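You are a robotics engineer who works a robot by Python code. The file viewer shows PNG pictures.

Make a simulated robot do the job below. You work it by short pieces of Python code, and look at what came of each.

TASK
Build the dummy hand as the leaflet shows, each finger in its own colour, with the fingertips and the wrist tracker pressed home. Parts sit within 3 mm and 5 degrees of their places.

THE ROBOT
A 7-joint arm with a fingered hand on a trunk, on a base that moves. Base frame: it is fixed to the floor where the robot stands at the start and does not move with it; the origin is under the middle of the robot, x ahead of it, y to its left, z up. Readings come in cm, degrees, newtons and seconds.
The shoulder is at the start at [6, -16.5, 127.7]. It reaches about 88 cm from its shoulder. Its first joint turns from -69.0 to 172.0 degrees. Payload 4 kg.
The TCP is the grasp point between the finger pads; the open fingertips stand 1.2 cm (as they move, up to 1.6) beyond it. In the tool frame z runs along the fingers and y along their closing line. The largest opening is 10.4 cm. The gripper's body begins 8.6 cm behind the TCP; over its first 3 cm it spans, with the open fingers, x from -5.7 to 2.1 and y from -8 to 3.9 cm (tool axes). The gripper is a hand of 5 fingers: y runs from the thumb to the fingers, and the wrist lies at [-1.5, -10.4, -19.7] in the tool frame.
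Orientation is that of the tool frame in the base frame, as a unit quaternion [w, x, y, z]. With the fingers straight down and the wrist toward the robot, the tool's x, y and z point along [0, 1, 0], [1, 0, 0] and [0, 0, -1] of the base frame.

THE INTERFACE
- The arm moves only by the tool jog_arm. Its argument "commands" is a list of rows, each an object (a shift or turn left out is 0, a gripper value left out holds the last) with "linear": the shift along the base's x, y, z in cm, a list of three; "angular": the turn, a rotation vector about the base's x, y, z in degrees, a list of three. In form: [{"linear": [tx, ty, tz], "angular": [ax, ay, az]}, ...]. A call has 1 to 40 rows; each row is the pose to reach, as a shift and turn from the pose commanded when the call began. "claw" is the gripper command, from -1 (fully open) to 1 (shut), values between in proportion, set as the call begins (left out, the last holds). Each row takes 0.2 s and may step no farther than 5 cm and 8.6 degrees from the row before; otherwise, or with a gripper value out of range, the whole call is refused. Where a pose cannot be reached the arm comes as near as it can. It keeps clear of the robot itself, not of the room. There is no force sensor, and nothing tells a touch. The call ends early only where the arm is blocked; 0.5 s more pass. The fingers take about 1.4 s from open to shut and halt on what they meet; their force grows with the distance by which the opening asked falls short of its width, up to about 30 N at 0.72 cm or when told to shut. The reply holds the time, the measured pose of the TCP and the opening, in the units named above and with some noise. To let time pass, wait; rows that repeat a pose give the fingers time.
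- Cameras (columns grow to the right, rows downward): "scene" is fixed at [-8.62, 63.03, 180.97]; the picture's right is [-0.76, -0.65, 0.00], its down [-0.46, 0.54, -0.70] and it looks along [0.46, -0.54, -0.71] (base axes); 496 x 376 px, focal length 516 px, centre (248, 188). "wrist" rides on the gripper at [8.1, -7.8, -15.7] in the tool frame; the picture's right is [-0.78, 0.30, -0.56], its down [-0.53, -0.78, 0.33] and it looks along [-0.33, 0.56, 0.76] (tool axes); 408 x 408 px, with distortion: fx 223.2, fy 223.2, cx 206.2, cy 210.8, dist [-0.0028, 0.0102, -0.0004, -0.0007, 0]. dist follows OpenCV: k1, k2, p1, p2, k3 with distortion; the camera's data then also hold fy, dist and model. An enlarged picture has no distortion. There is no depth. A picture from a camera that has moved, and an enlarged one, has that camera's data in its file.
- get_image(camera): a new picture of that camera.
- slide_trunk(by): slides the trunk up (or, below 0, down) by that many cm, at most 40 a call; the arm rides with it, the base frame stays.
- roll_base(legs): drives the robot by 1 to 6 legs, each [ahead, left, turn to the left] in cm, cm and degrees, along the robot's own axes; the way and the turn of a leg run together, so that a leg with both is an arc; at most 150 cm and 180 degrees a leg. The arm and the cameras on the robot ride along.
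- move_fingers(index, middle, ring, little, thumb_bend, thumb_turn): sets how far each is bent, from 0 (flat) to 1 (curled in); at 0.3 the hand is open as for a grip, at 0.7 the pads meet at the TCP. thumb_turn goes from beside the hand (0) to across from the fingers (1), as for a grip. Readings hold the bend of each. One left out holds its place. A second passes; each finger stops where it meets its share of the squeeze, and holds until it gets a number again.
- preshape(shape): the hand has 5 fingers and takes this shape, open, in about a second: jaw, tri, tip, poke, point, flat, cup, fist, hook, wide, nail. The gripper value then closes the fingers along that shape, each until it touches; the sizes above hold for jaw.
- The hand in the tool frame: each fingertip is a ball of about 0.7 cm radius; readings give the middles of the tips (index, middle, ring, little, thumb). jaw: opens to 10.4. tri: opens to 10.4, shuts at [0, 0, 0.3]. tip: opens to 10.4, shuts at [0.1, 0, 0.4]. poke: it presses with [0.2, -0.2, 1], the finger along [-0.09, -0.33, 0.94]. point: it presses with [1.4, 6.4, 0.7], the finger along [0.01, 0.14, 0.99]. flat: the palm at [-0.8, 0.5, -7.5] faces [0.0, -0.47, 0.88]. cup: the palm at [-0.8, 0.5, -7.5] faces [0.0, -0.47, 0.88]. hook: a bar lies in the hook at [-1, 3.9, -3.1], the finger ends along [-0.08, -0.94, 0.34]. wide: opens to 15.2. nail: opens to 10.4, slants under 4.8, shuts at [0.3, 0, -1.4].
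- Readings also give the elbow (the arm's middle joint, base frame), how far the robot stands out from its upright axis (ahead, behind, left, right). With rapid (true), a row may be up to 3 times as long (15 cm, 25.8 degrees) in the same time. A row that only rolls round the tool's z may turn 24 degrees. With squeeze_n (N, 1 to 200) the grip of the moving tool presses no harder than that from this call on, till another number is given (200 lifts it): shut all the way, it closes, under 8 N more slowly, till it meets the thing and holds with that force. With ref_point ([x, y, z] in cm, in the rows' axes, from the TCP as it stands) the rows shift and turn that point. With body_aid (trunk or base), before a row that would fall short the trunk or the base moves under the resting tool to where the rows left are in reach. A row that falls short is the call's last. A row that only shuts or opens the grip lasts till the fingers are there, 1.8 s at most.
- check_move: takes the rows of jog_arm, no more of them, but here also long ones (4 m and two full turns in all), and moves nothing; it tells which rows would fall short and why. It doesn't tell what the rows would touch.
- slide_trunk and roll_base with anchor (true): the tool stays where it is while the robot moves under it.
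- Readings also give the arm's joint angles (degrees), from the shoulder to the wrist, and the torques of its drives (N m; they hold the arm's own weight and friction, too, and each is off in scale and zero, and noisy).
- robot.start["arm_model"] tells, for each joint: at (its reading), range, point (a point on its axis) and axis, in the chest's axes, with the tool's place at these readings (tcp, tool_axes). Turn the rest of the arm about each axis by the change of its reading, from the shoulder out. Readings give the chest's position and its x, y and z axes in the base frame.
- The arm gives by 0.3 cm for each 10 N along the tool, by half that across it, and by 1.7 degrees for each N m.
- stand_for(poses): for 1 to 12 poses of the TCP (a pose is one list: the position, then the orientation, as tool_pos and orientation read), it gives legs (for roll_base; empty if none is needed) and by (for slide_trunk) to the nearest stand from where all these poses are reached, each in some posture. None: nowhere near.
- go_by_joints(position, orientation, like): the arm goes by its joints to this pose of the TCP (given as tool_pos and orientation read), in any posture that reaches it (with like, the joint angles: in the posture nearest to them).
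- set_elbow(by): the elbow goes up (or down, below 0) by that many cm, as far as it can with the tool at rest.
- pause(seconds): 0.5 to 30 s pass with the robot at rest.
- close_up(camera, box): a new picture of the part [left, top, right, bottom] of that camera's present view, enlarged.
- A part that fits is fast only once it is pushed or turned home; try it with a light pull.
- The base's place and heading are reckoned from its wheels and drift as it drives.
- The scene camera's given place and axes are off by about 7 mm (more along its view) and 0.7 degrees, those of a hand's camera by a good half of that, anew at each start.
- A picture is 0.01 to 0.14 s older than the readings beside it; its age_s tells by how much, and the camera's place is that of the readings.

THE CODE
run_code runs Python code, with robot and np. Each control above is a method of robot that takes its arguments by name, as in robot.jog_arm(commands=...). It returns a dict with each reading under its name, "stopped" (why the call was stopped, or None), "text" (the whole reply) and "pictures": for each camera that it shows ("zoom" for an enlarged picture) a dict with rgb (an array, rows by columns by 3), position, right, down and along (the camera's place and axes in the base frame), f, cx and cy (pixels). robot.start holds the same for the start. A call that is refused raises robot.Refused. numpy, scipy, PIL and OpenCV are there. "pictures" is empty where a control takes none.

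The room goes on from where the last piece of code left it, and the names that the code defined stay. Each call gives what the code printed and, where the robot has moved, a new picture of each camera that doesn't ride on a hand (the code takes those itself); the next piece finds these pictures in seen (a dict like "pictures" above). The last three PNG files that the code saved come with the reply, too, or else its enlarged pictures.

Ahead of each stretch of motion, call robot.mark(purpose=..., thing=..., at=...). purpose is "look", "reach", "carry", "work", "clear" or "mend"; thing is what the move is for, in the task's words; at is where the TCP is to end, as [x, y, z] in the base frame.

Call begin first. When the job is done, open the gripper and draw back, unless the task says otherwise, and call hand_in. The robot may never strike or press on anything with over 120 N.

Request:
begin()

```text
The code runs in /workdir/runs/start0.
time: 0.0
tool_pos: [34.05, -43.66, 111.05]
orientation: [0.0, 0.707, 0.707, 0.0]
opening: 10.35
shape: jaw
bend: [0.3, 0.3, 0.3, 0.3, 0.3, 0.97]
fingertips: [[0.58, 5.73, 0.28], [-1.12, 5.9, 0.36], [-2.82, 5.9, -0.06], [-4.29, 5.76, -1.88], [0.02, -5.93, 0.21]]
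joint angles: [-28.3, 55.0, 61.1, 126.3, 73.9, -91.7, 4.5]
joint torques: [1.8, 12.09, 4.47, 1.86, 0.08, 0.74, -0.08]
elbow: [-1.73, -45.2, 111.42]
trunk travel left (down, up): [-77.2, 13.8]
robot x, y, heading: [0.14, -0.03, -0.3]
stands out: [41.8, 24.0, 24.0, 52.9]
chest position: [0.13, -0.51, 127.79]
chest axes: [[1.0, 0.0, -0.0005], [0.0, 1.0, 0.0039], [0.0005, -0.0039, 1.0]]
at 0 s; pictures: scene
```

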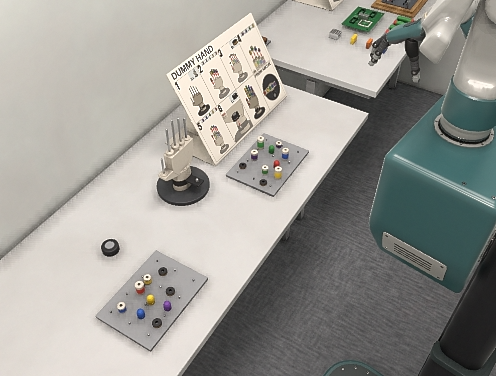

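```python
print(robot.start.keys())
for k,v in robot.start.items():
    if k!='pictures': print(k, v)
from PIL import Image
def save(p,name,s=1):
    im=Image.fromarray(np.asarray(p['rgb']).astype(np.uint8))
    if s!=1: im=im.resize((int(im.width*s),int(im.height*s)),Image.LANCZOS)
    im.save(name)
r=robot.close_up(camera='scene',box=[160,5,295,170])
print({k:v for k,v in r['pictures']['zoom'].items() if k!='rgb'}, r['pictures']['zoom']['rgb'].shape)
save(r['pictures']['zoom'],'z1.png')
r=robot.close_up(camera='scene',box=[220,125,315,205])
save(r['pictures']['zoom'],'z2.png')
r=robot.close_up(camera='scene',box=[90,235,215,355])
save(r['pictures']['zoom'],'z3.png')
```

```text
dict_keys(['stopped', 'text', 'time', 'tool_pos', 'orientation', 'opening', 'shape', 'bend', 'fingertips', 'joint angles', 'joint torques', 'elbow', 'trunk travel left (down, up)', 'robot x, y, heading', 'stands out', 'chest position', 'chest axes', 'pictures', 'arm_model'])
stopped None
text time: 0.0
tool_pos: [34.05, -43.66, 111.05]
orientation: [0.0, 0.707, 0.707, 0.0]
opening: 10.35
shape: jaw
bend: [0.3, 0.3, 0.3, 0.3, 0.3, 0.97]
fingertips: [[0.58, 5.73, 0.28], [-1.12, 5.9, 0.36], [-2.82, 5.9, -0.06], [-4.29, 5.76, -1.88], [0.02, -5.93, 0.21]]
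joint angles: [-28.3, 55.0, 61.1, 126.3, 73.9, -91.7, 4.5]
joint torques: [1.8, 12.09, 4.47, 1.86, 0.08, 0.74, -0.08]
elbow: [-1.73, -45.2, 111.42]
trunk travel left (down, up): [-77.2, 13.8]
robot x, y, heading: [0.14, -0.03, -0.3]
stands out: [41.8, 24.0, 24.0, 52.9]
chest position: [0.13, -0.51, 127.79]
chest axes: [[1.0, 0.0, -0.0005], [0.0, 1.0, 0.0039], [0.0005, -0.0039, 1.0]]
time 0.0
tool_pos [34.05, -43.66, 111.05]
orientation [0.0, 0.707, 0.707, 0.0]
opening 10.35
shape jaw
bend [0.3, 0.3, 0.3, 0.3, 0.3, 0.97]
fingertips [[0.58, 5.73, 0.28], [-1.12, 5.9, 0.36], [-2.82, 5.9, -0.06], [-4.29, 5.76, -1.88], [0.02, -5.93, 0.21]]
joint angles [-28.3, 55.0, 61.1, 126.3, 73.9, -91.7, 4.5]
joint torques [1.8, 12.09, 4.47, 1.86, 0.08, 0.74, -0.08]
elbow [-1.73, -45.2, 111.42]
trunk travel left (down, up) [-77.2, 13.8]
robot x, y, heading [0.14, -0.03, -0.3]
stands out [41.8, 24.0, 24.0, 52.9]
chest position [0.13, -0.51, 127.79]
chest axes [[1.0, 0.0, -0.0005], [0.0, 1.0, 0.0039], [0.0005, -0.0039, 1.0]]
arm_model {'at': [-28.33, 55.0, 61.12, 126.28, 73.87, -91.68, 4.46], 'range': [[-66.0, 170.0], [-23.0, 147.0], [-147.0, 147.0], [2.0, 144.0], [-164.0, 164.0], [-115.0, 115.0], [-172.0, 172.0]], 'point': [[5.94, -9.0, 0.03], [5.94, -16.0, 0.06], [3.17, -24.38, -5.06], [-1.78, -44.92, -16.2], [6.66, -46.0, -10.15], [23.58, -44.2, 3.41], [26.9, -44.23, -0.98]], 'axis': [[0.0, -1.0, 0.0039], [-0.8804, 0.0018, 0.4742], [-0.2719, -0.8211, -0.5018], [-0.5833, -0.274, 0.7646], [0.7779, 0.0824, 0.623], [0.0624, -0.9966, 0.0538], [0.6023, -0.0054, -0.7983]], 'slides': [False, False, False, False, False, False, False], 'tcp': [34.04, -42.84, -16.32], 'tool_axes': [[-0.0004, 1.0, -0.007], [1.0, 0.0004, 0.0006], [0.0006, -0.007, -1.0]]}
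{'position': array([ -8.62,  63.03, 180.97]), 'right': array([-0.7603, -0.6495,  0.    ]), 'down': array([-0.4614,  0.5401, -0.7039]), 'along': array([ 0.4572, -0.5352, -0.7103]), 'f': 1177.1, 'cx': 294.7, 'cy': 417.0, 'age_s': 0.111} (376, 496, 3)
at 0 s; pictures: z1.png, z2.png, z3.png
```

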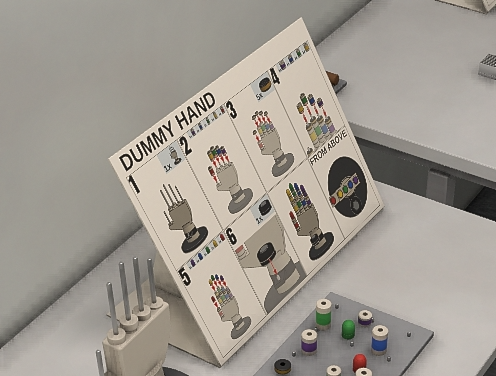

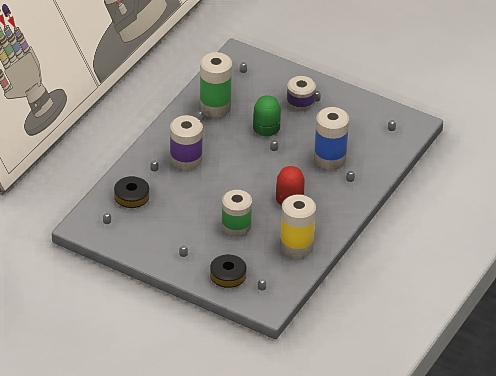

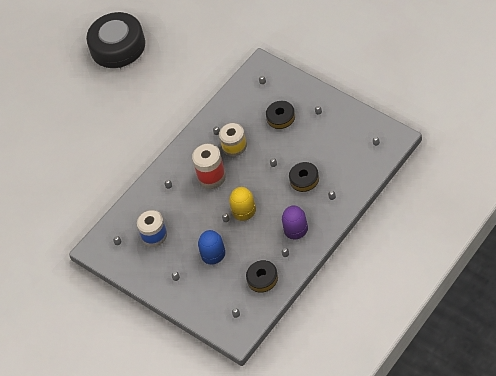

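```python
def zoom(cam,box,name=None,s=2):
    r=robot.close_up(camera=cam,box=box)
    p=r['pictures']['zoom']
    if name: save(p,name,s)
    return p
z=zoom('scene',[165,45,245,125],'z1.png',2.5)
z=zoom('scene',[205,15,285,95],'z2.png',2.5)
z=zoom('scene',[185,90,265,165],'z3.png',2.5)
```

```text
at 0 s; pictures: z1.png, z2.png, z3.png
```

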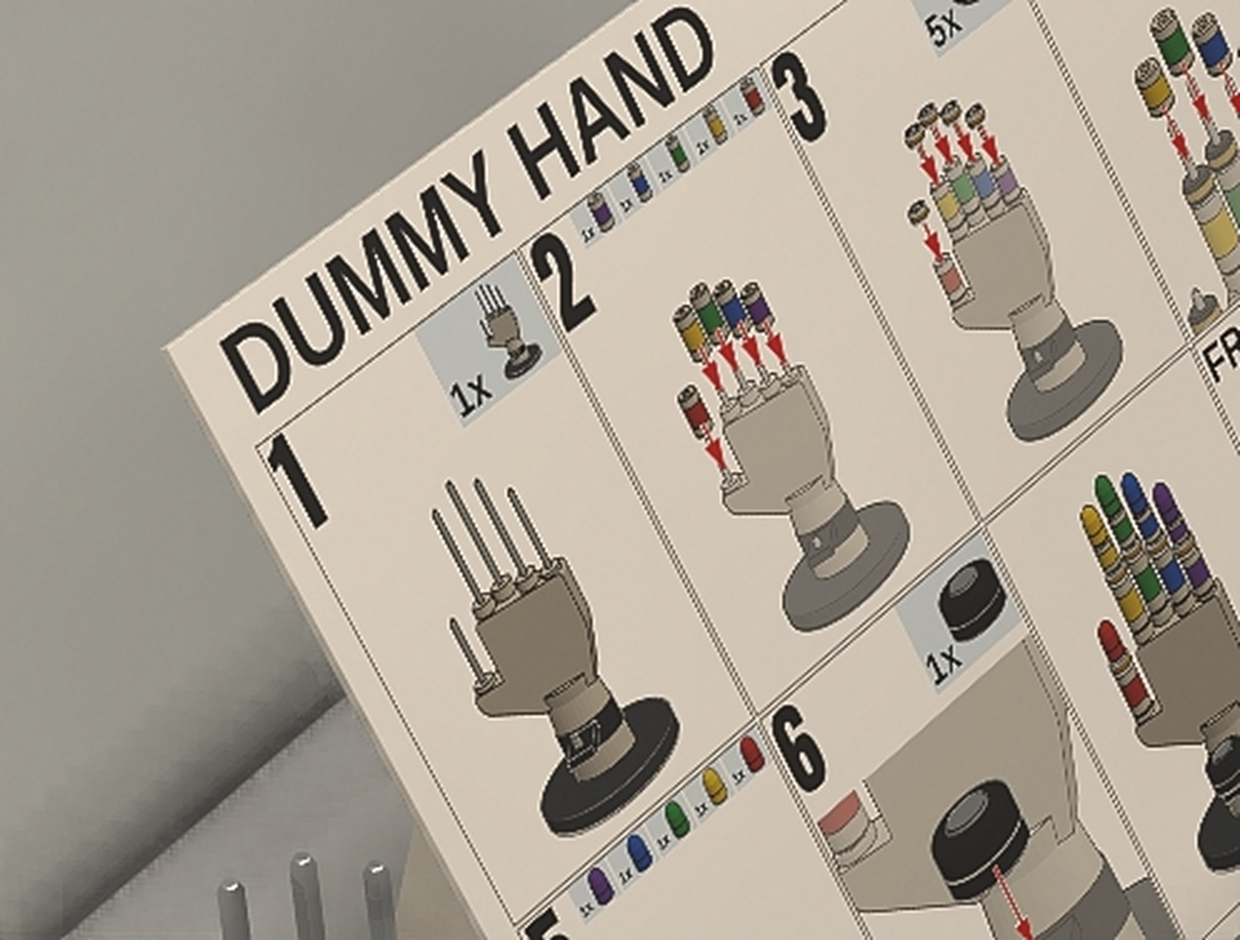

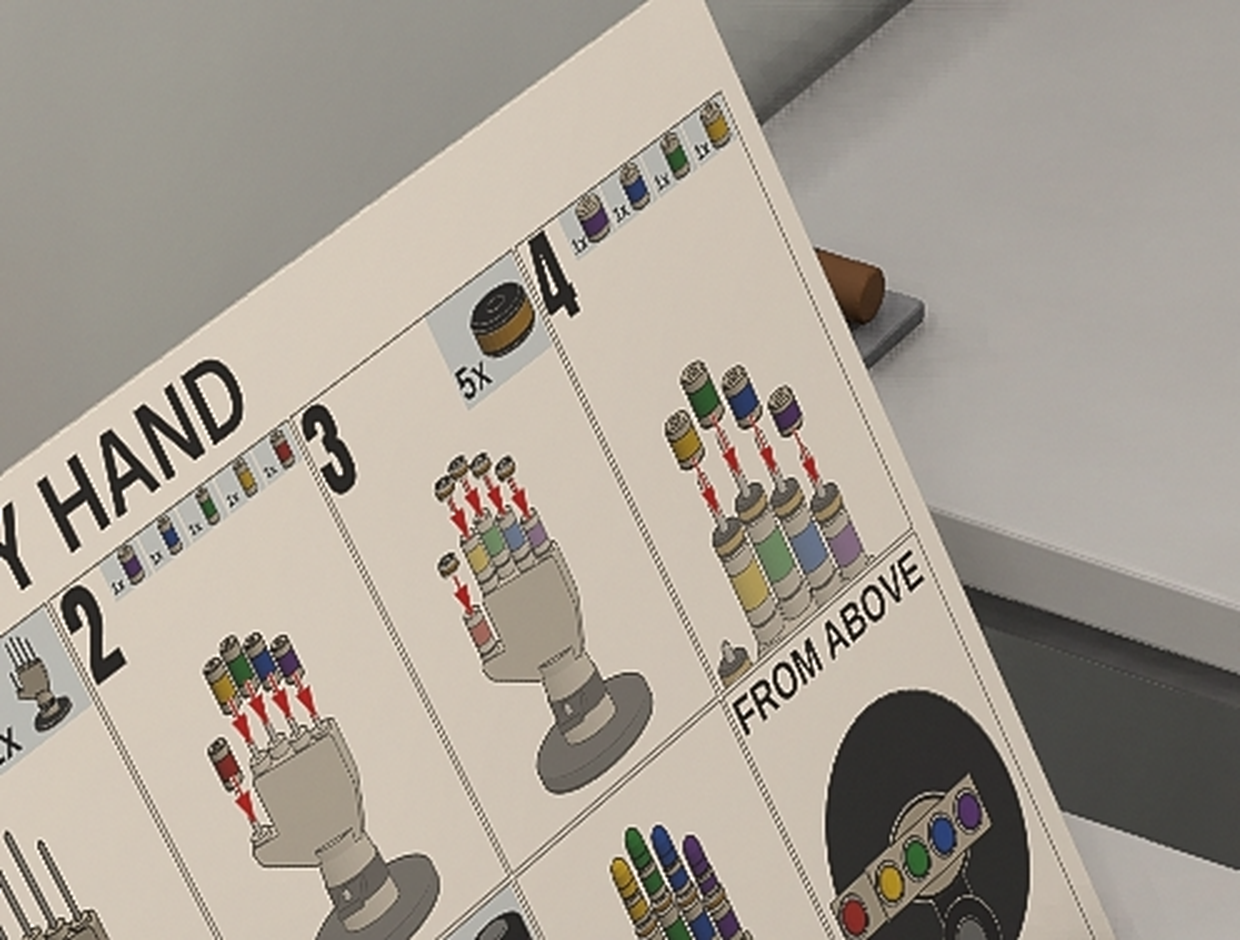

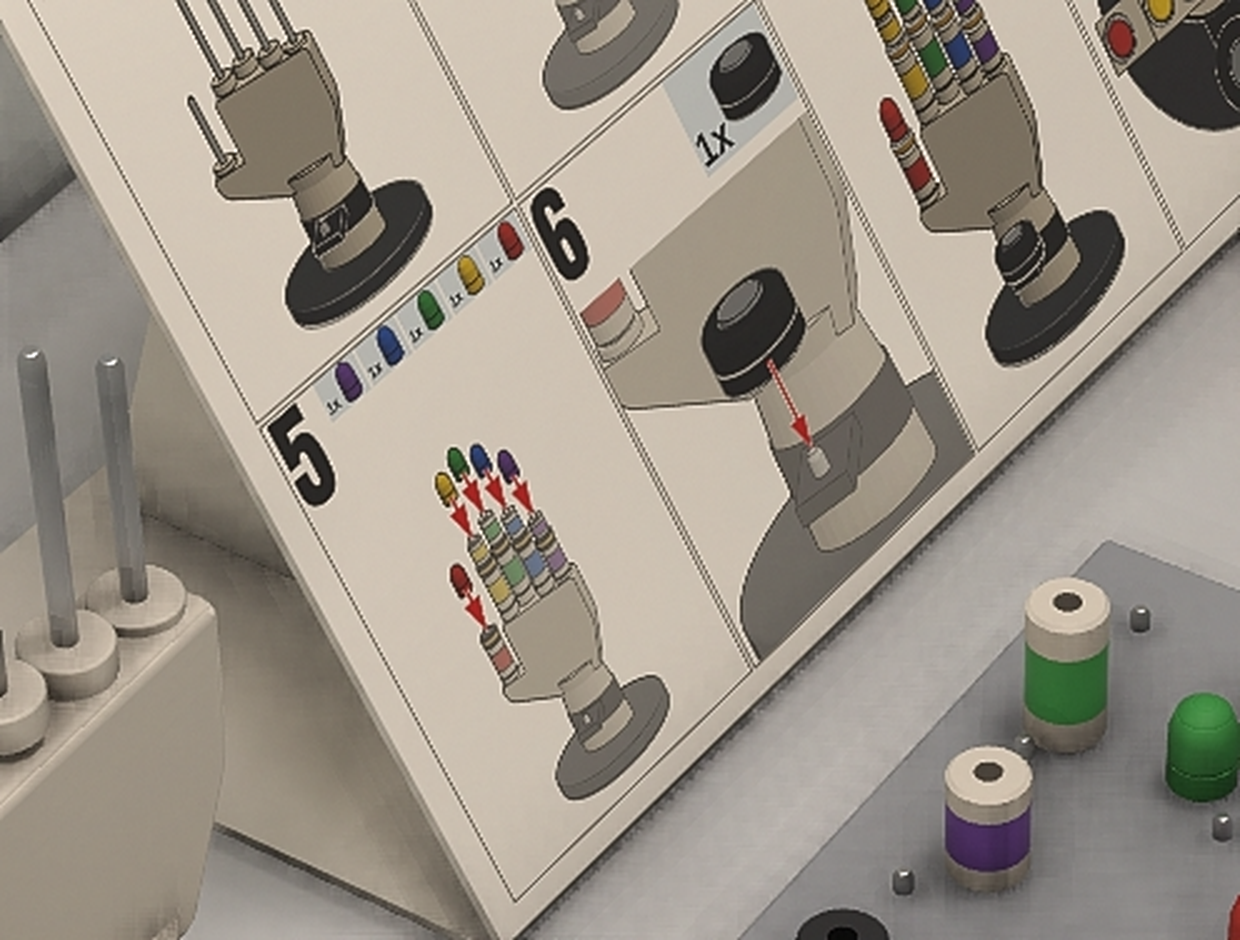

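```python
z=zoom('scene',[230,60,295,122],'z1.png',2.5)
z=zoom('scene',[140,110,225,210],'z2.png',2.5)
r=robot.get_image(camera='wrist'); save(r['pictures']['wrist'],'z3.png',2)
print({k:v for k,v in r['pictures']['wrist'].items() if k!='rgb'})
```

```text
{'position': array([ 26.32, -35.7 , 126.7 ]), 'right': array([ 0.2968, -0.7763,  0.5562]), 'down': array([-0.7768, -0.535 , -0.3322]), 'along': array([ 0.5555, -0.3334, -0.7618]), 'f': 223.2, 'cx': 206.2, 'cy': 210.8, 'fy': 223.2, 'dist': array([-0.0028,  0.0102, -0.0004, -0.0007,  0.    ]), 'model': 'radial', 'age_s': 0.021}
at 0 s; pictures: z1.png, z2.png, z3.png
```

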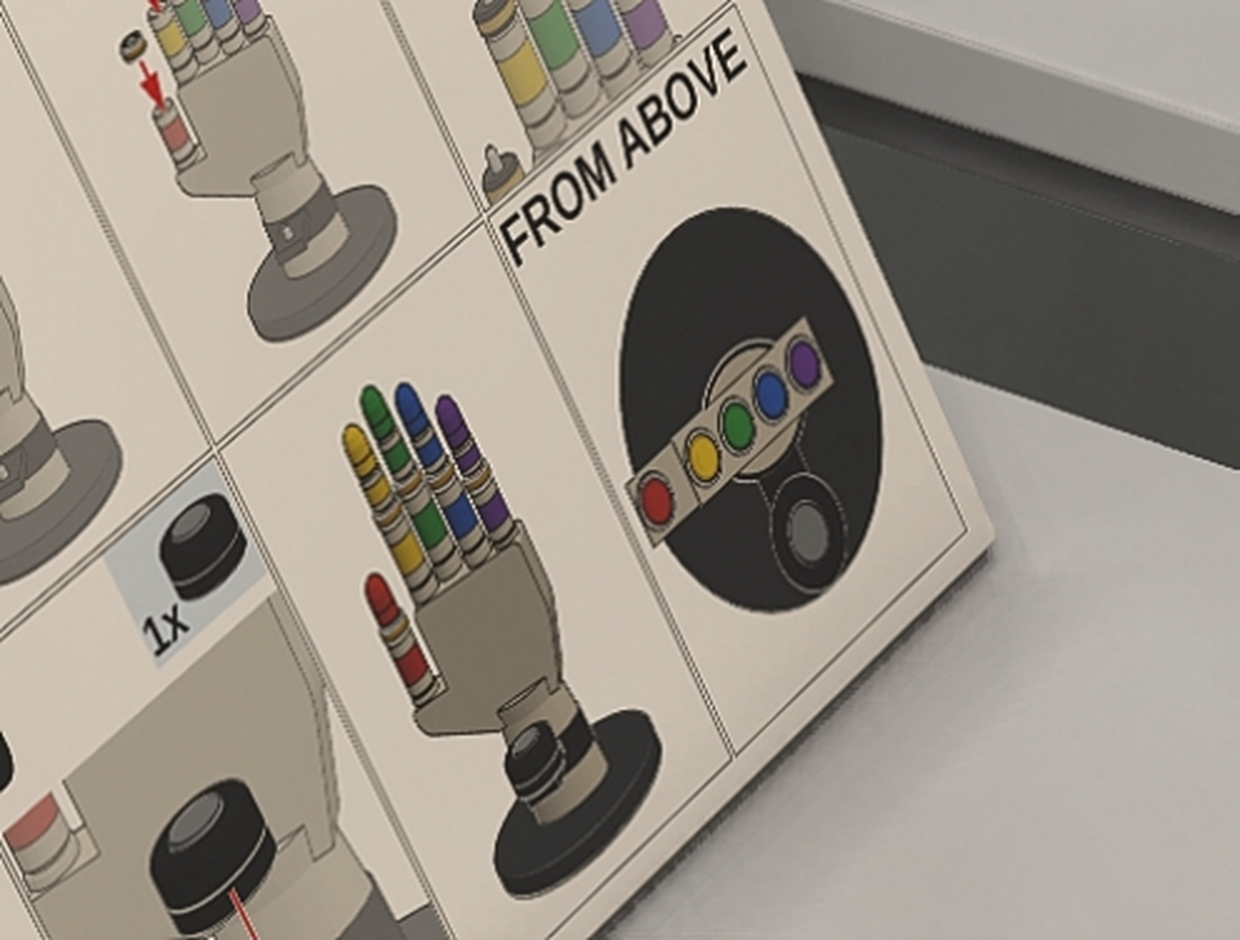

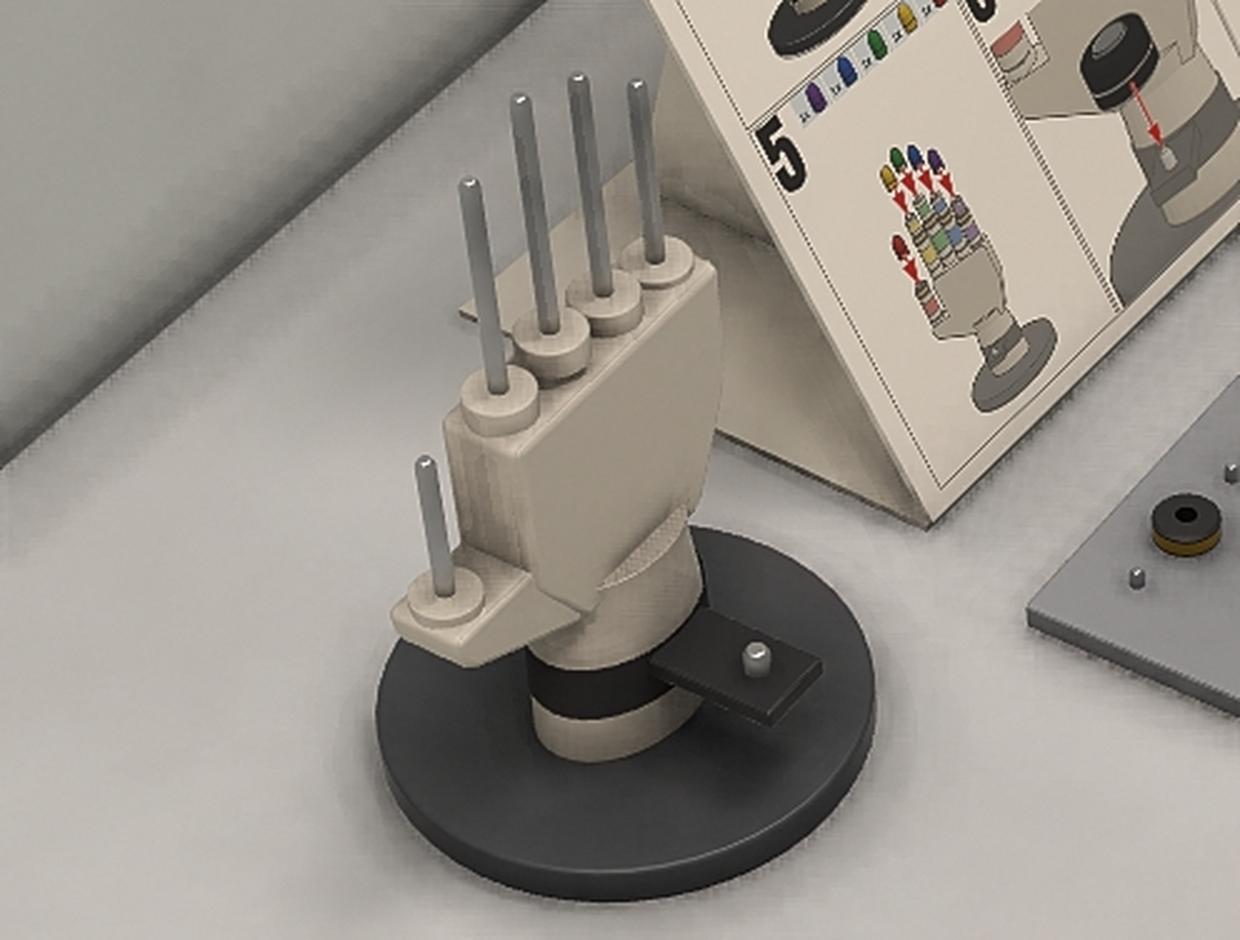

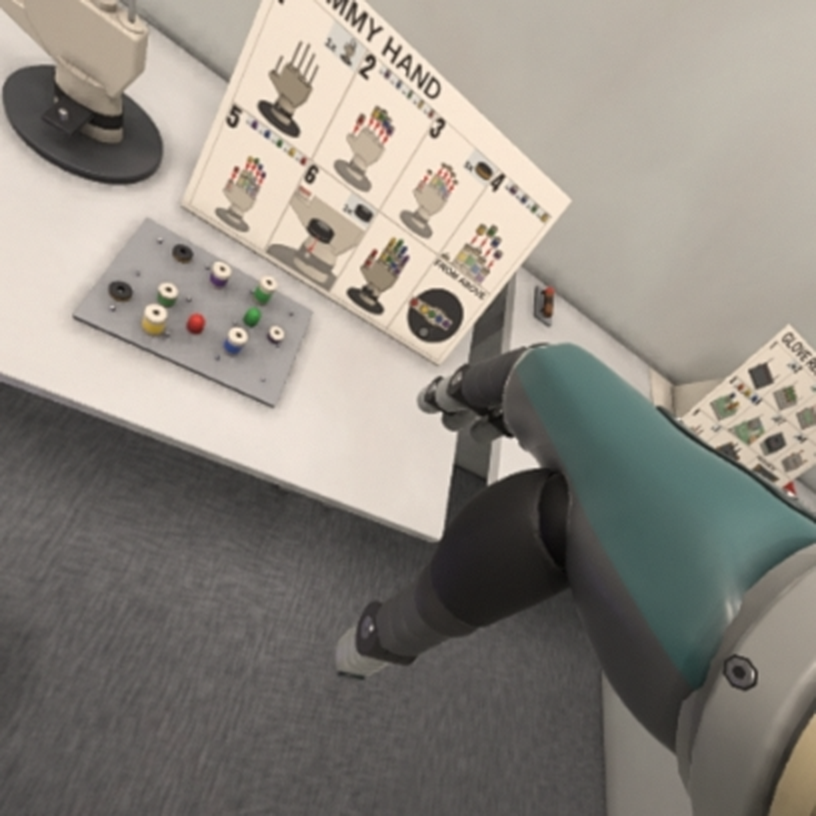

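```python
import pickle, cv2
from scipy.spatial.transform import Rotation as Rot
PICS={}
def Z(name,cam,box,s=2,out=None):
    r=robot.close_up(camera=cam,box=[int(b) for b in box])
    p=dict(r['pictures']['zoom']); p['cam']=cam
    p['tool_pos']=r.get('tool_pos'); p['ori']=r.get('orientation')
    PICS[name]=p
    if out: save(p,out,s)
    return p
p=Z('w0_trayR','wrist',[30,100,165,210],2.5,'z1.png')
print({k:v for k,v in p.items() if k!='rgb'},p['rgb'].shape)
p=Z('w0_stand','wrist',[0,0,100,100],2.5,'z2.png')
print({k:v for k,v in p.items() if k!='rgb'},p['rgb'].shape)
p=Z('w0_leaf','wrist',[85,0,290,190],2.5,'z3.png')
print({k:v for k,v in p.items() if k!='rgb'},p['rgb'].shape)
```

```text
{'position': array([ 26.32, -35.7 , 126.7 ]), 'right': array([ 0.2968, -0.7763,  0.5562]), 'down': array([-0.7768, -0.535 , -0.3322]), 'along': array([ 0.5555, -0.3334, -0.7618]), 'f': 677.7, 'cx': 532.8, 'cy': 373.1, 'age_s': 0.021, 'cam': 'wrist', 'tool_pos': None, 'ori': None} (408, 408, 3)
{'position': array([ 26.32, -35.7 , 126.7 ]), 'right': array([ 0.2968, -0.7763,  0.5562]), 'down': array([-0.7768, -0.535 , -0.3322]), 'along': array([ 0.5555, -0.3334, -0.7618]), 'f': 920.5, 'cx': 840.7, 'cy': 859.6, 'age_s': 0.021, 'cam': 'wrist', 'tool_pos': None, 'ori': None} (408, 408, 3)
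{'position': array([ 26.32, -35.7 , 126.7 ]), 'right': array([ 0.2968, -0.7763,  0.5562]), 'down': array([-0.7768, -0.535 , -0.3322]), 'along': array([ 0.5555, -0.3334, -0.7618]), 'f': 444.3, 'cx': 240.9, 'cy': 419.1, 'age_s': 0.021, 'cam': 'wrist', 'tool_pos': None, 'ori': None} (408, 408, 3)
at 0 s; pictures: z1.png, z2.png, z3.png
```

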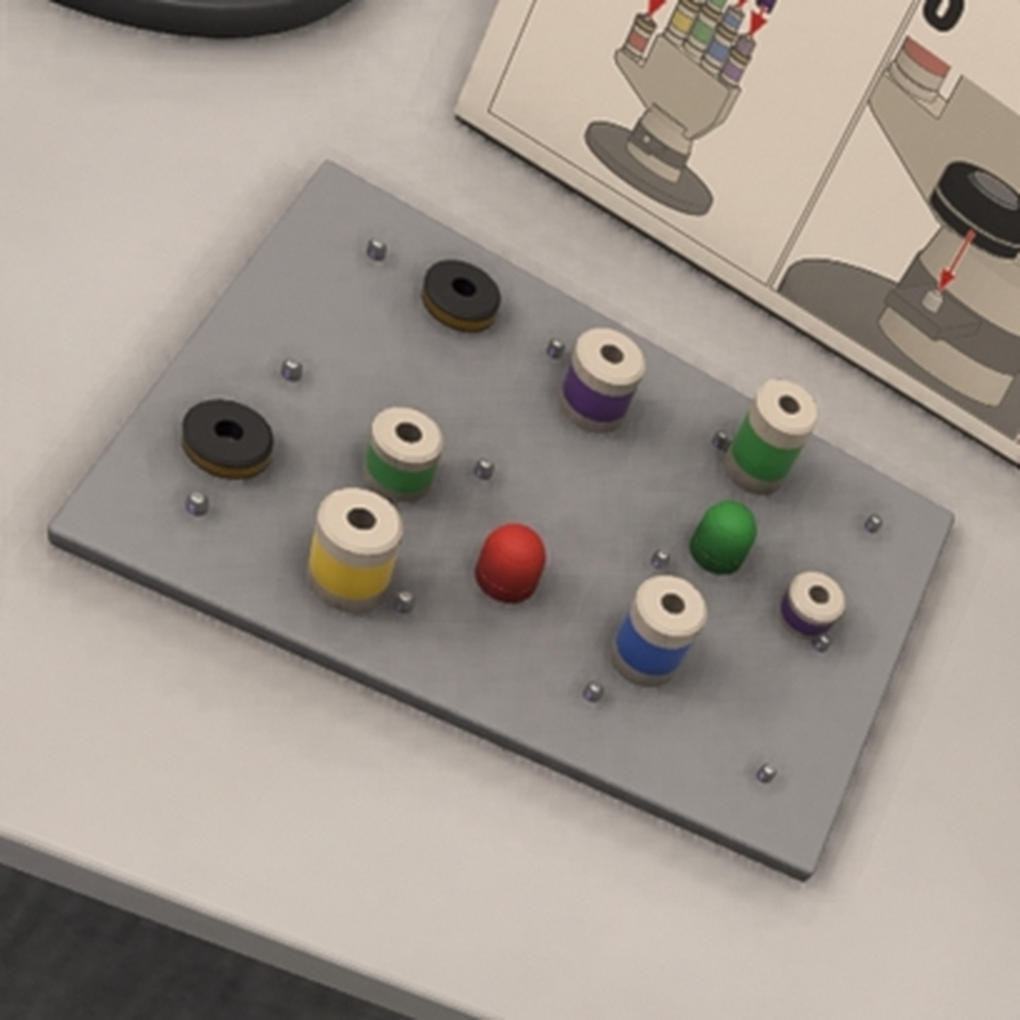

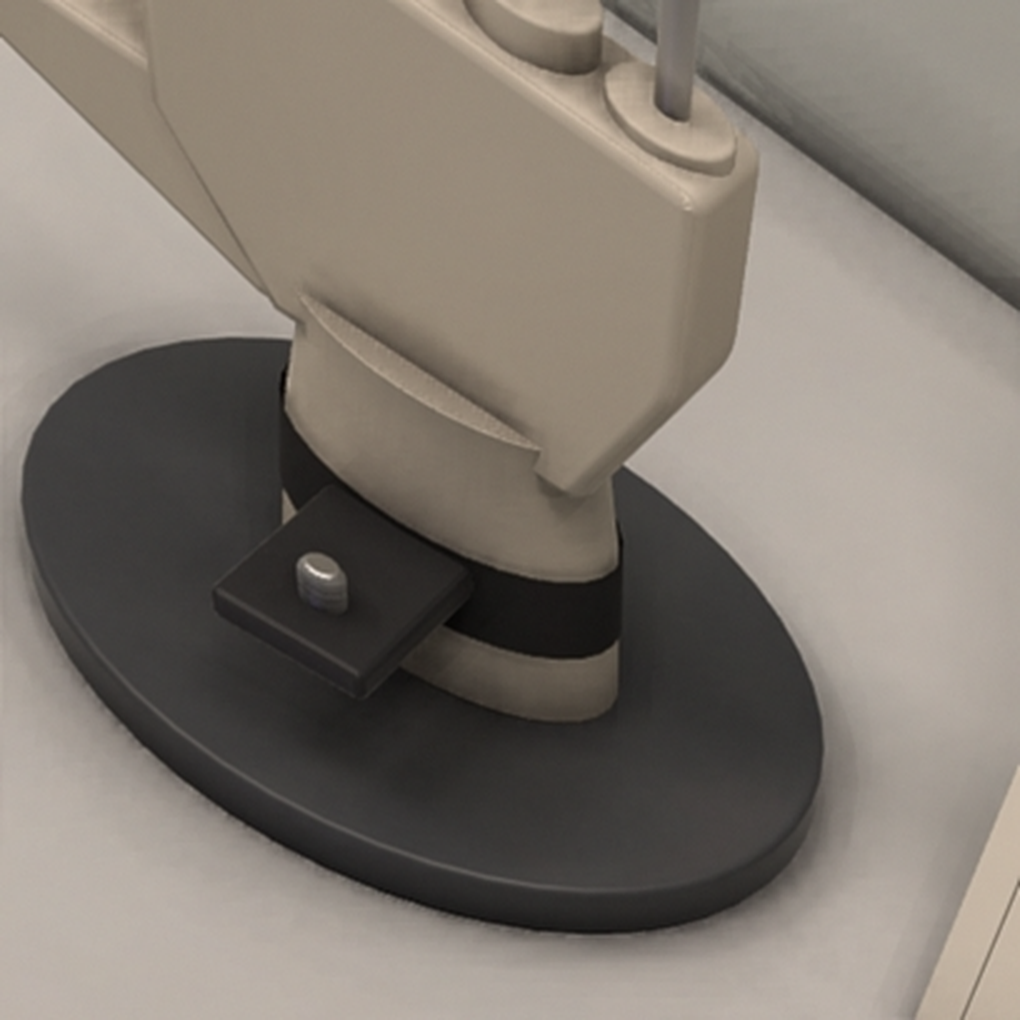

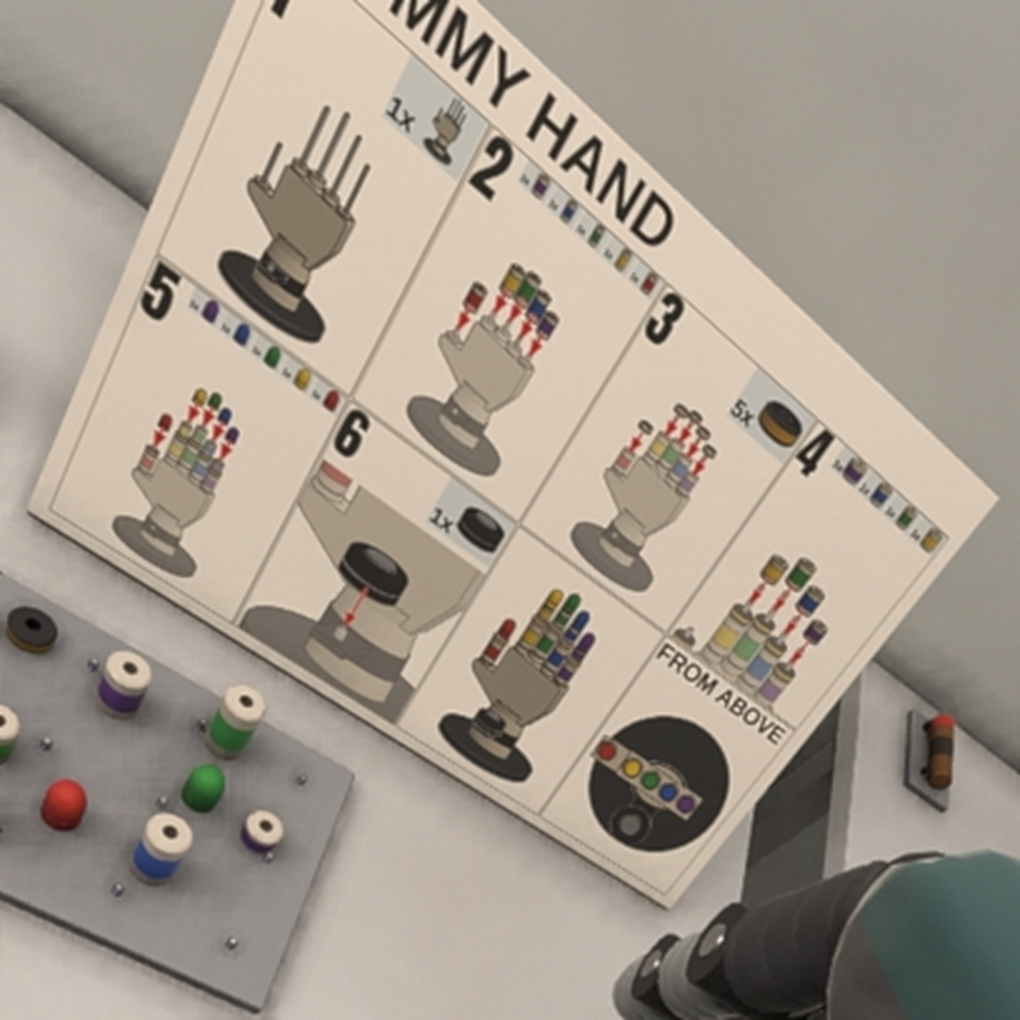

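```python
p=Z('s_trayR','scene',[224,131,310,197],2.5,'z1.png')
print({k:v for k,v in p.items() if k!='rgb'},p['rgb'].shape)
p=Z('s_trayL','scene',[92,247,212,353],2.5,'z2.png')
print({k:v for k,v in p.items() if k!='rgb'},p['rgb'].shape)
p=Z('s_rods','scene',[140,114,222,176],2.5,'z3.png')
print({k:v for k,v in p.items() if k!='rgb'},p['rgb'].shape)
p=Z('s_stand','scene',[140,146,222,208])
```

```text
{'position': array([ -8.62,  63.03, 180.97]), 'right': array([-0.7603, -0.6495,  0.    ]), 'down': array([-0.4614,  0.5401, -0.7039]), 'along': array([ 0.4572, -0.5352, -0.7103]), 'f': 2942.6, 'cx': 139.8, 'cy': 324.7, 'age_s': 0.111, 'cam': 'scene', 'tool_pos': None, 'ori': None} (376, 496, 3)
{'position': array([ -8.62,  63.03, 180.97]), 'right': array([-0.7603, -0.6495,  0.    ]), 'down': array([-0.4614,  0.5401, -0.7039]), 'along': array([ 0.4572, -0.5352, -0.7103]), 'f': 1832.2, 'cx': 588.5, 'cy': -209.3, 'age_s': 0.111, 'cam': 'scene', 'tool_pos': None, 'ori': None} (376, 496, 3)
{'position': array([ -8.62,  63.03, 180.97]), 'right': array([-0.7603, -0.6495,  0.    ]), 'down': array([-0.4614,  0.5401, -0.7039]), 'along': array([ 0.4572, -0.5352, -0.7103]), 'f': 3124.4, 'cx': 653.3, 'cy': 448.1, 'age_s': 0.111, 'cam': 'scene', 'tool_pos': None, 'ori': None} (376, 496, 3)
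at 0 s; pictures: z1.png, z2.png, z3.png
```

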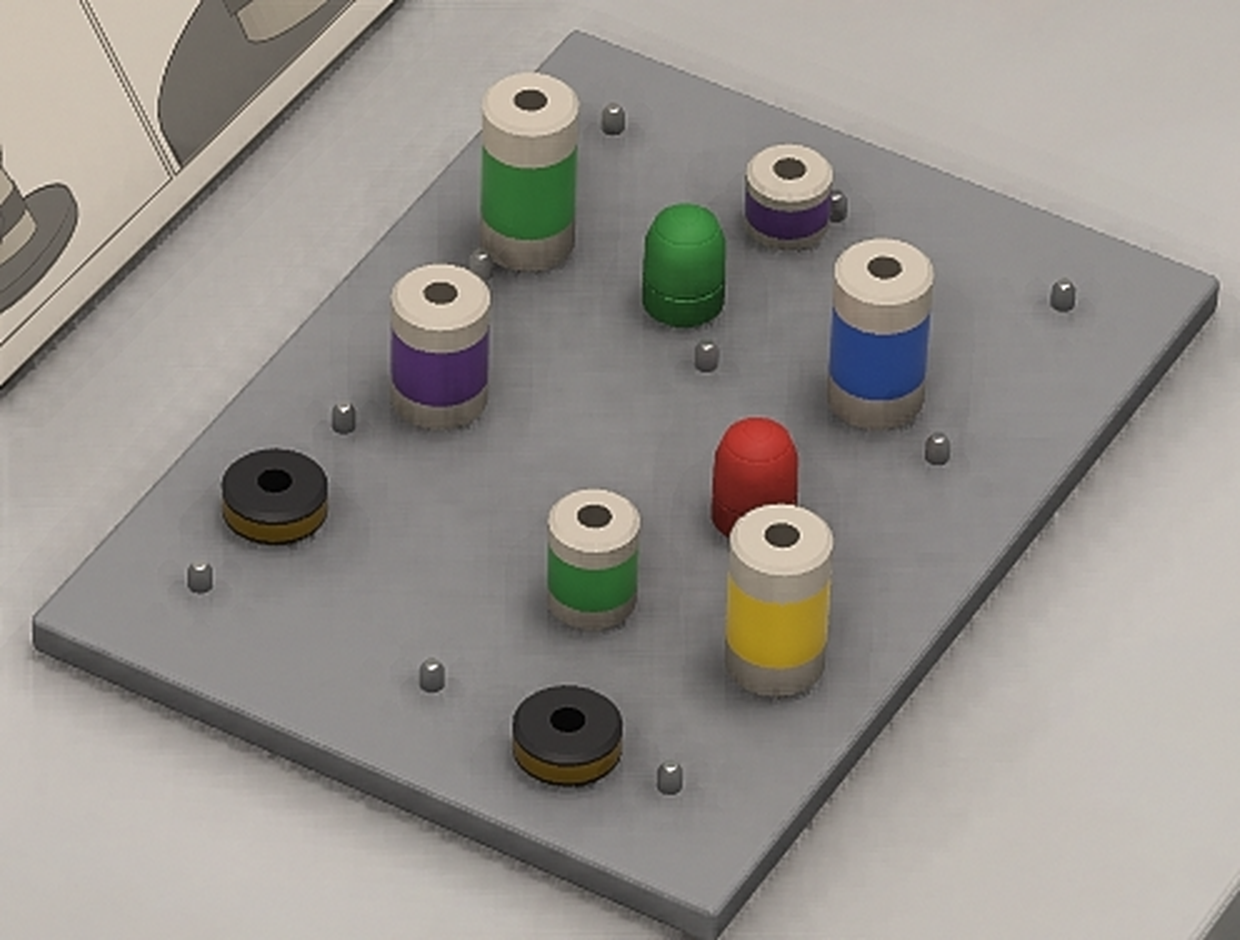

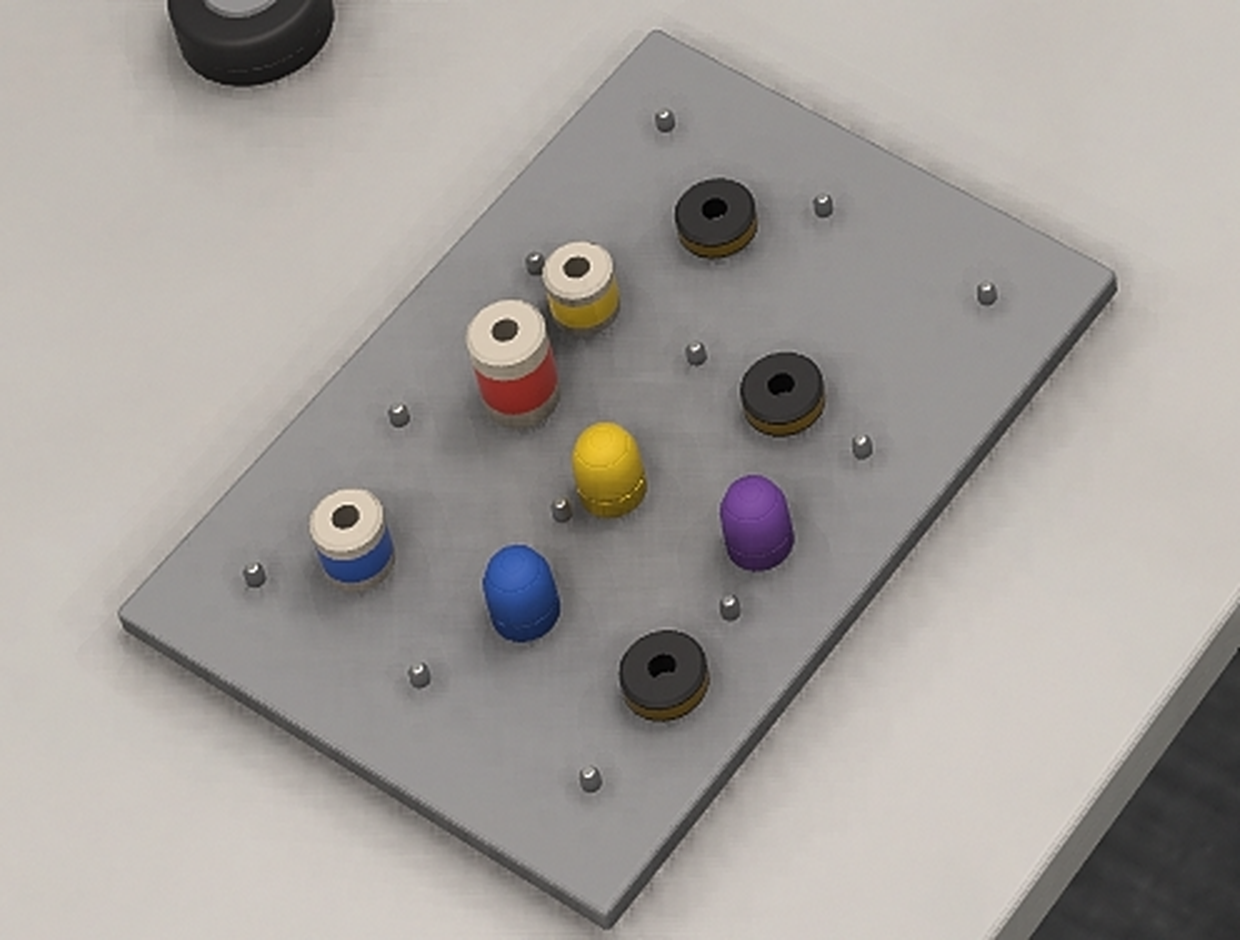

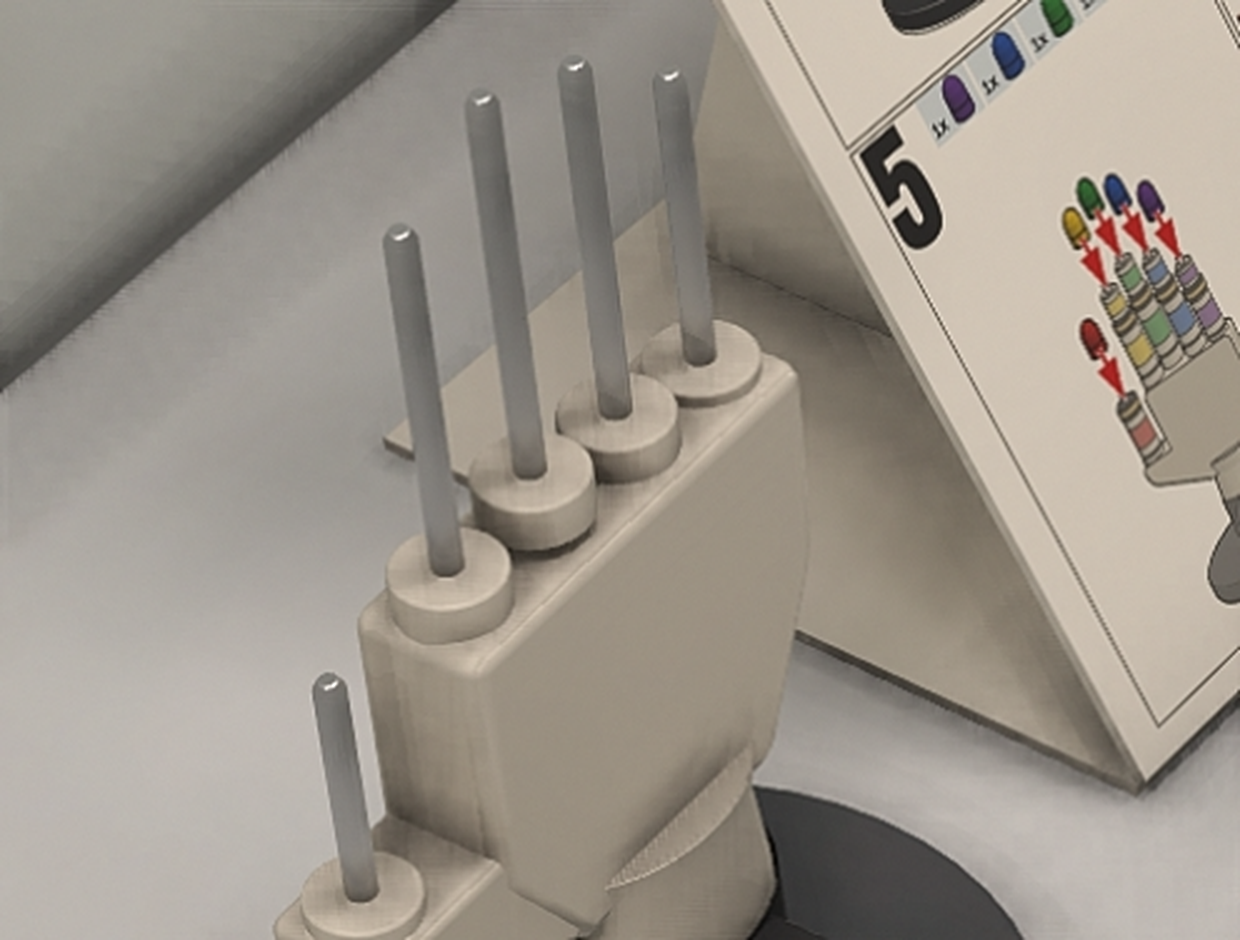

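```python
def ray(p,uv):
    u,v=uv
    R=np.array([p['right'],p['down'],p['along']]).T
    U,_,Vt=np.linalg.svd(R); R=U@Vt
    d=R@np.array([(u-p['cx'])/p['f'],(v-p['cy'])/p['f'],1.0])
    return np.array(p['position'],float),d/np.linalg.norm(d)
def proj(p,X):
    X=np.atleast_2d(X)
    R=np.array([p['right'],p['down'],p['along']]).T
    U,_,Vt=np.linalg.svd(R); R=U@Vt
    c=(X-np.array(p['position']))@R
    return np.stack([p['cx']+p['f']*c[:,0]/c[:,2],p['cy']+p['f']*c[:,1]/c[:,2]],1)
def tri(rays):
    A=np.zeros((3,3));b=np.zeros(3)
    for o,d in rays:
        M=np.eye(3)-np.outer(d,d);A+=M;b+=M@o
    X=np.linalg.solve(A,b)
    return X,[float(np.linalg.norm(np.cross(X-o,d))) for o,d in rays]
def onz(p,uv,z):
    o,d=ray(p,uv); return o+d*(z-o[2])/d[2]
np.set_printoptions(precision=2,suppress=True,linewidth=150)
S=PICS['s_trayR'];W=PICS['w0_trayR']
pairs={'greenL':((530,100),(789,404)),'purpleL':((440,292),(612,354)),'blueL':((884,267),(673,604)),'yellowL':((781,535),(361,518)),
'greenS':((594,516),(408,432)),'purpleS':((789,168),(819,595)),'ringA':((274,481),(463,287)),'ringB':((567,719),(228,430)),
'c1':((577,30),(954,515)),'c2':((1218,281),(809,873)),'c3':((716,918),(49,530)),'c4':((33,620),(328,159)),
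'peg1':((613,109),(874,519)),'peg2':((1063,286),(767,770)),'peg3':((200,567),(377,244)),'peg4':((670,768),(197,499))}
for k,(a,b) in pairs.items():
    X,e=tri([ray(S,np.array(a)/2.5),ray(W,np.array(b)/2.5)])
    print(k,X,np.round(e,2))
S2=PICS['s_stand'];W2=PICS['w0_stand'];S3=PICS['s_rods']
print(tri([ray(S3,np.array((700,358))/2.5),ray(W2,np.array((672,112))/2.5)]))
save(S2,'z1.png',2.5)
```

```text
greenL [ 66.27 -31.13  80.25] [0.71 0.71]
purpleL [ 64.45 -26.04  79.29] [0.71 0.71]
blueL [ 57.32 -31.97  80.11] [0.74 0.74]
yellowL [ 53.99 -24.27  80.08] [0.7 0.7]
greenS [ 58.02 -23.31  78.81] [0.7 0.7]
purpleS [ 62.3  -35.24  77.9 ] [0.76 0.76]
ringA [ 64.81 -21.15  77.18] [0.69 0.69]
ringB [ 55.64 -19.62  77.34] [0.7 0.7]
c1 [ 70.11 -37.55  76.11] [0.73 0.73]
c2 [ 53.94 -39.75  76.51] [0.78 0.78]
c3 [ 50.57 -18.12  76.3 ] [0.66 0.66]
c4 [ 66.62 -15.62  76.16] [0.63 0.63]
peg1 [ 67.23 -35.31  76.79] [0.76 0.76]
peg2 [ 56.05 -36.93  77.01] [0.78 0.78]
peg3 [ 64.54 -18.51  76.81] [0.69 0.69]
peg4 [ 53.44 -20.22  76.96] [0.7 0.7]
(array([73.78, -8.11, 90.97]), [0.5874443297218944, 0.587444329721909])
at 0 s; pictures: z1.png
```

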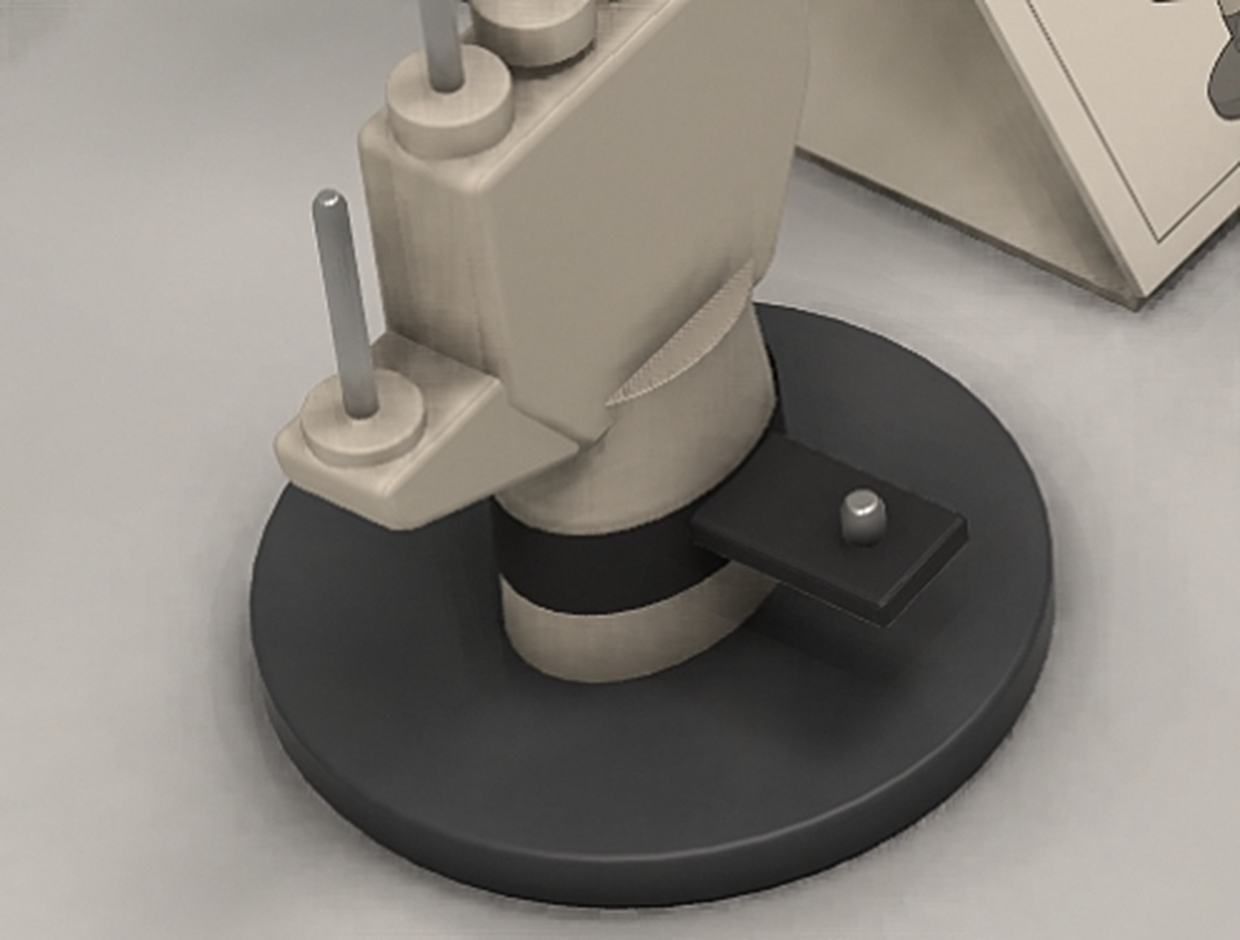

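```python
S=PICS['s_trayL']
for k,(uv,h) in {'ringC':((714,208),1),'ringD':((780,384),1),'ringE':((661,664),1),'yellowS':((577,267),2.3),'redL':((505,329),3.5),'blueS':((345,516),2.3),
  'yT':((603,440),2.5),'pT':((753,492),2.5),'bT':((517,562),2.5),'c1':((656,30),0),'c2':((1115,272),0),'c3':((608,913),0),'c4':((118,613),0)}.items():
    print(k,onz(S,np.array(uv)/2.5,76.2+h))
S3=PICS['s_rods']
for k,(b,t,z) in {'purple':((700,358),(668,72),91),'blue':((616,410),(575,62),91.5),'green':((531,472),(482,95),91.8),'yellow':((447,569),(399,229),91.5),'red':((363,896),(329,679),86)}.items():
    B=onz(S3,np.array(b)/2.5,z)
    X,e=tri([ray(S3,np.array(t)/2.5),(B,np.array([0,0,1.]))])
    print(k,B,X,e)
print(tri([ray(S2,np.array((862,500))/2.5),ray(W2,np.array((320,566))/2.5)]))
sc=robot.start['pictures']['scene']
print('tracker',onz(sc,(110,245),77.5))
for uv in [(368,114),(180,375),(290,88),(0,262)]: print('table',onz(sc,uv,75.6))
print('leaflet', onz(sc,(215,166),75.6),onz(sc,(287,97),75.6))
print(tri([ray(sc,(166,75)),ray(PICS['w0_leaf'],np.array((250,-30))/2.5)]))
print(tri([ray(sc,(251,13)),ray(PICS['w0_leaf'],np.array((999,497))/2.5)]))
q=[0,0.7071,0.7071,0]
print(robot.stand_for(poses=[[54,-24,79]+q,[66,-31,79]+q,[73,-8,102]+q,[72,4,95]+q,[50,28,78]+q,[60,28,78]+q,[70,17,78]+q])['text'])
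```

```text
ringC [55.61 19.94 77.2 ]
ringD [50.07 22.71 77.2 ]
ringE [46.26 30.45 77.2 ]
yellowS [56.19 24.2  78.5 ]
redL [55.39 27.2  79.7 ]
blueS [54.92 33.24 78.5 ]
yT [51.47 27.46 78.7 ]
pT [47.35 26.01 78.7 ]
bT [50.41 31.32 78.7 ]
c1 [62.09 16.35 76.2 ]
c2 [46.28 13.84 76.2 ]
c3 [42.67 35.64 76.2 ]
c4 [58.55 38.25 76.2 ]
purple [74.54 -8.52 91.  ] [74.54 -8.52 97.43] [0.005233249467025603, 0.005233249467031086]
blue [74.19 -6.15 91.5 ] [74.18 -6.15 99.21] [0.007462235362424519, 0.007462235362408123]
green [73.83 -3.77 91.8 ] [ 73.83  -3.77 100.08] [0.004412526461750844, 0.004412526461752765]
yellow [73.35 -1.25 91.5 ] [73.34 -1.26 99.01] [0.005233280625835695, 0.00523328062581953]
red [73.14  1.78 86.  ] [73.13  1.78 91.14] [0.005084335893119207, 0.005084335893131788]
(array([67.88, -5.39, 81.09]), [0.6457092179638723, 0.6457092179638443])
tracker [71.4  23.37 77.5 ]
table [ 51.31 -68.97  75.6 ]
table [33.99 35.28 75.6 ]
table [ 80.35 -64.1   75.6 ]
table [89.61 44.07 75.6 ]
leaflet [ 72.76 -17.    75.6 ] [ 77.84 -59.07  75.6 ]
(array([ 87.24, -15.18,  98.9 ]), [2.8195923896105897, 2.819592389610564])
(array([ 93.55, -58.01, 101.45]), [0.35624386744051256, 0.3562438674404964])
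legs: [[7.5, 7.5, 0.0]]
by: -20.0
at 0 s; pictures: scene
```

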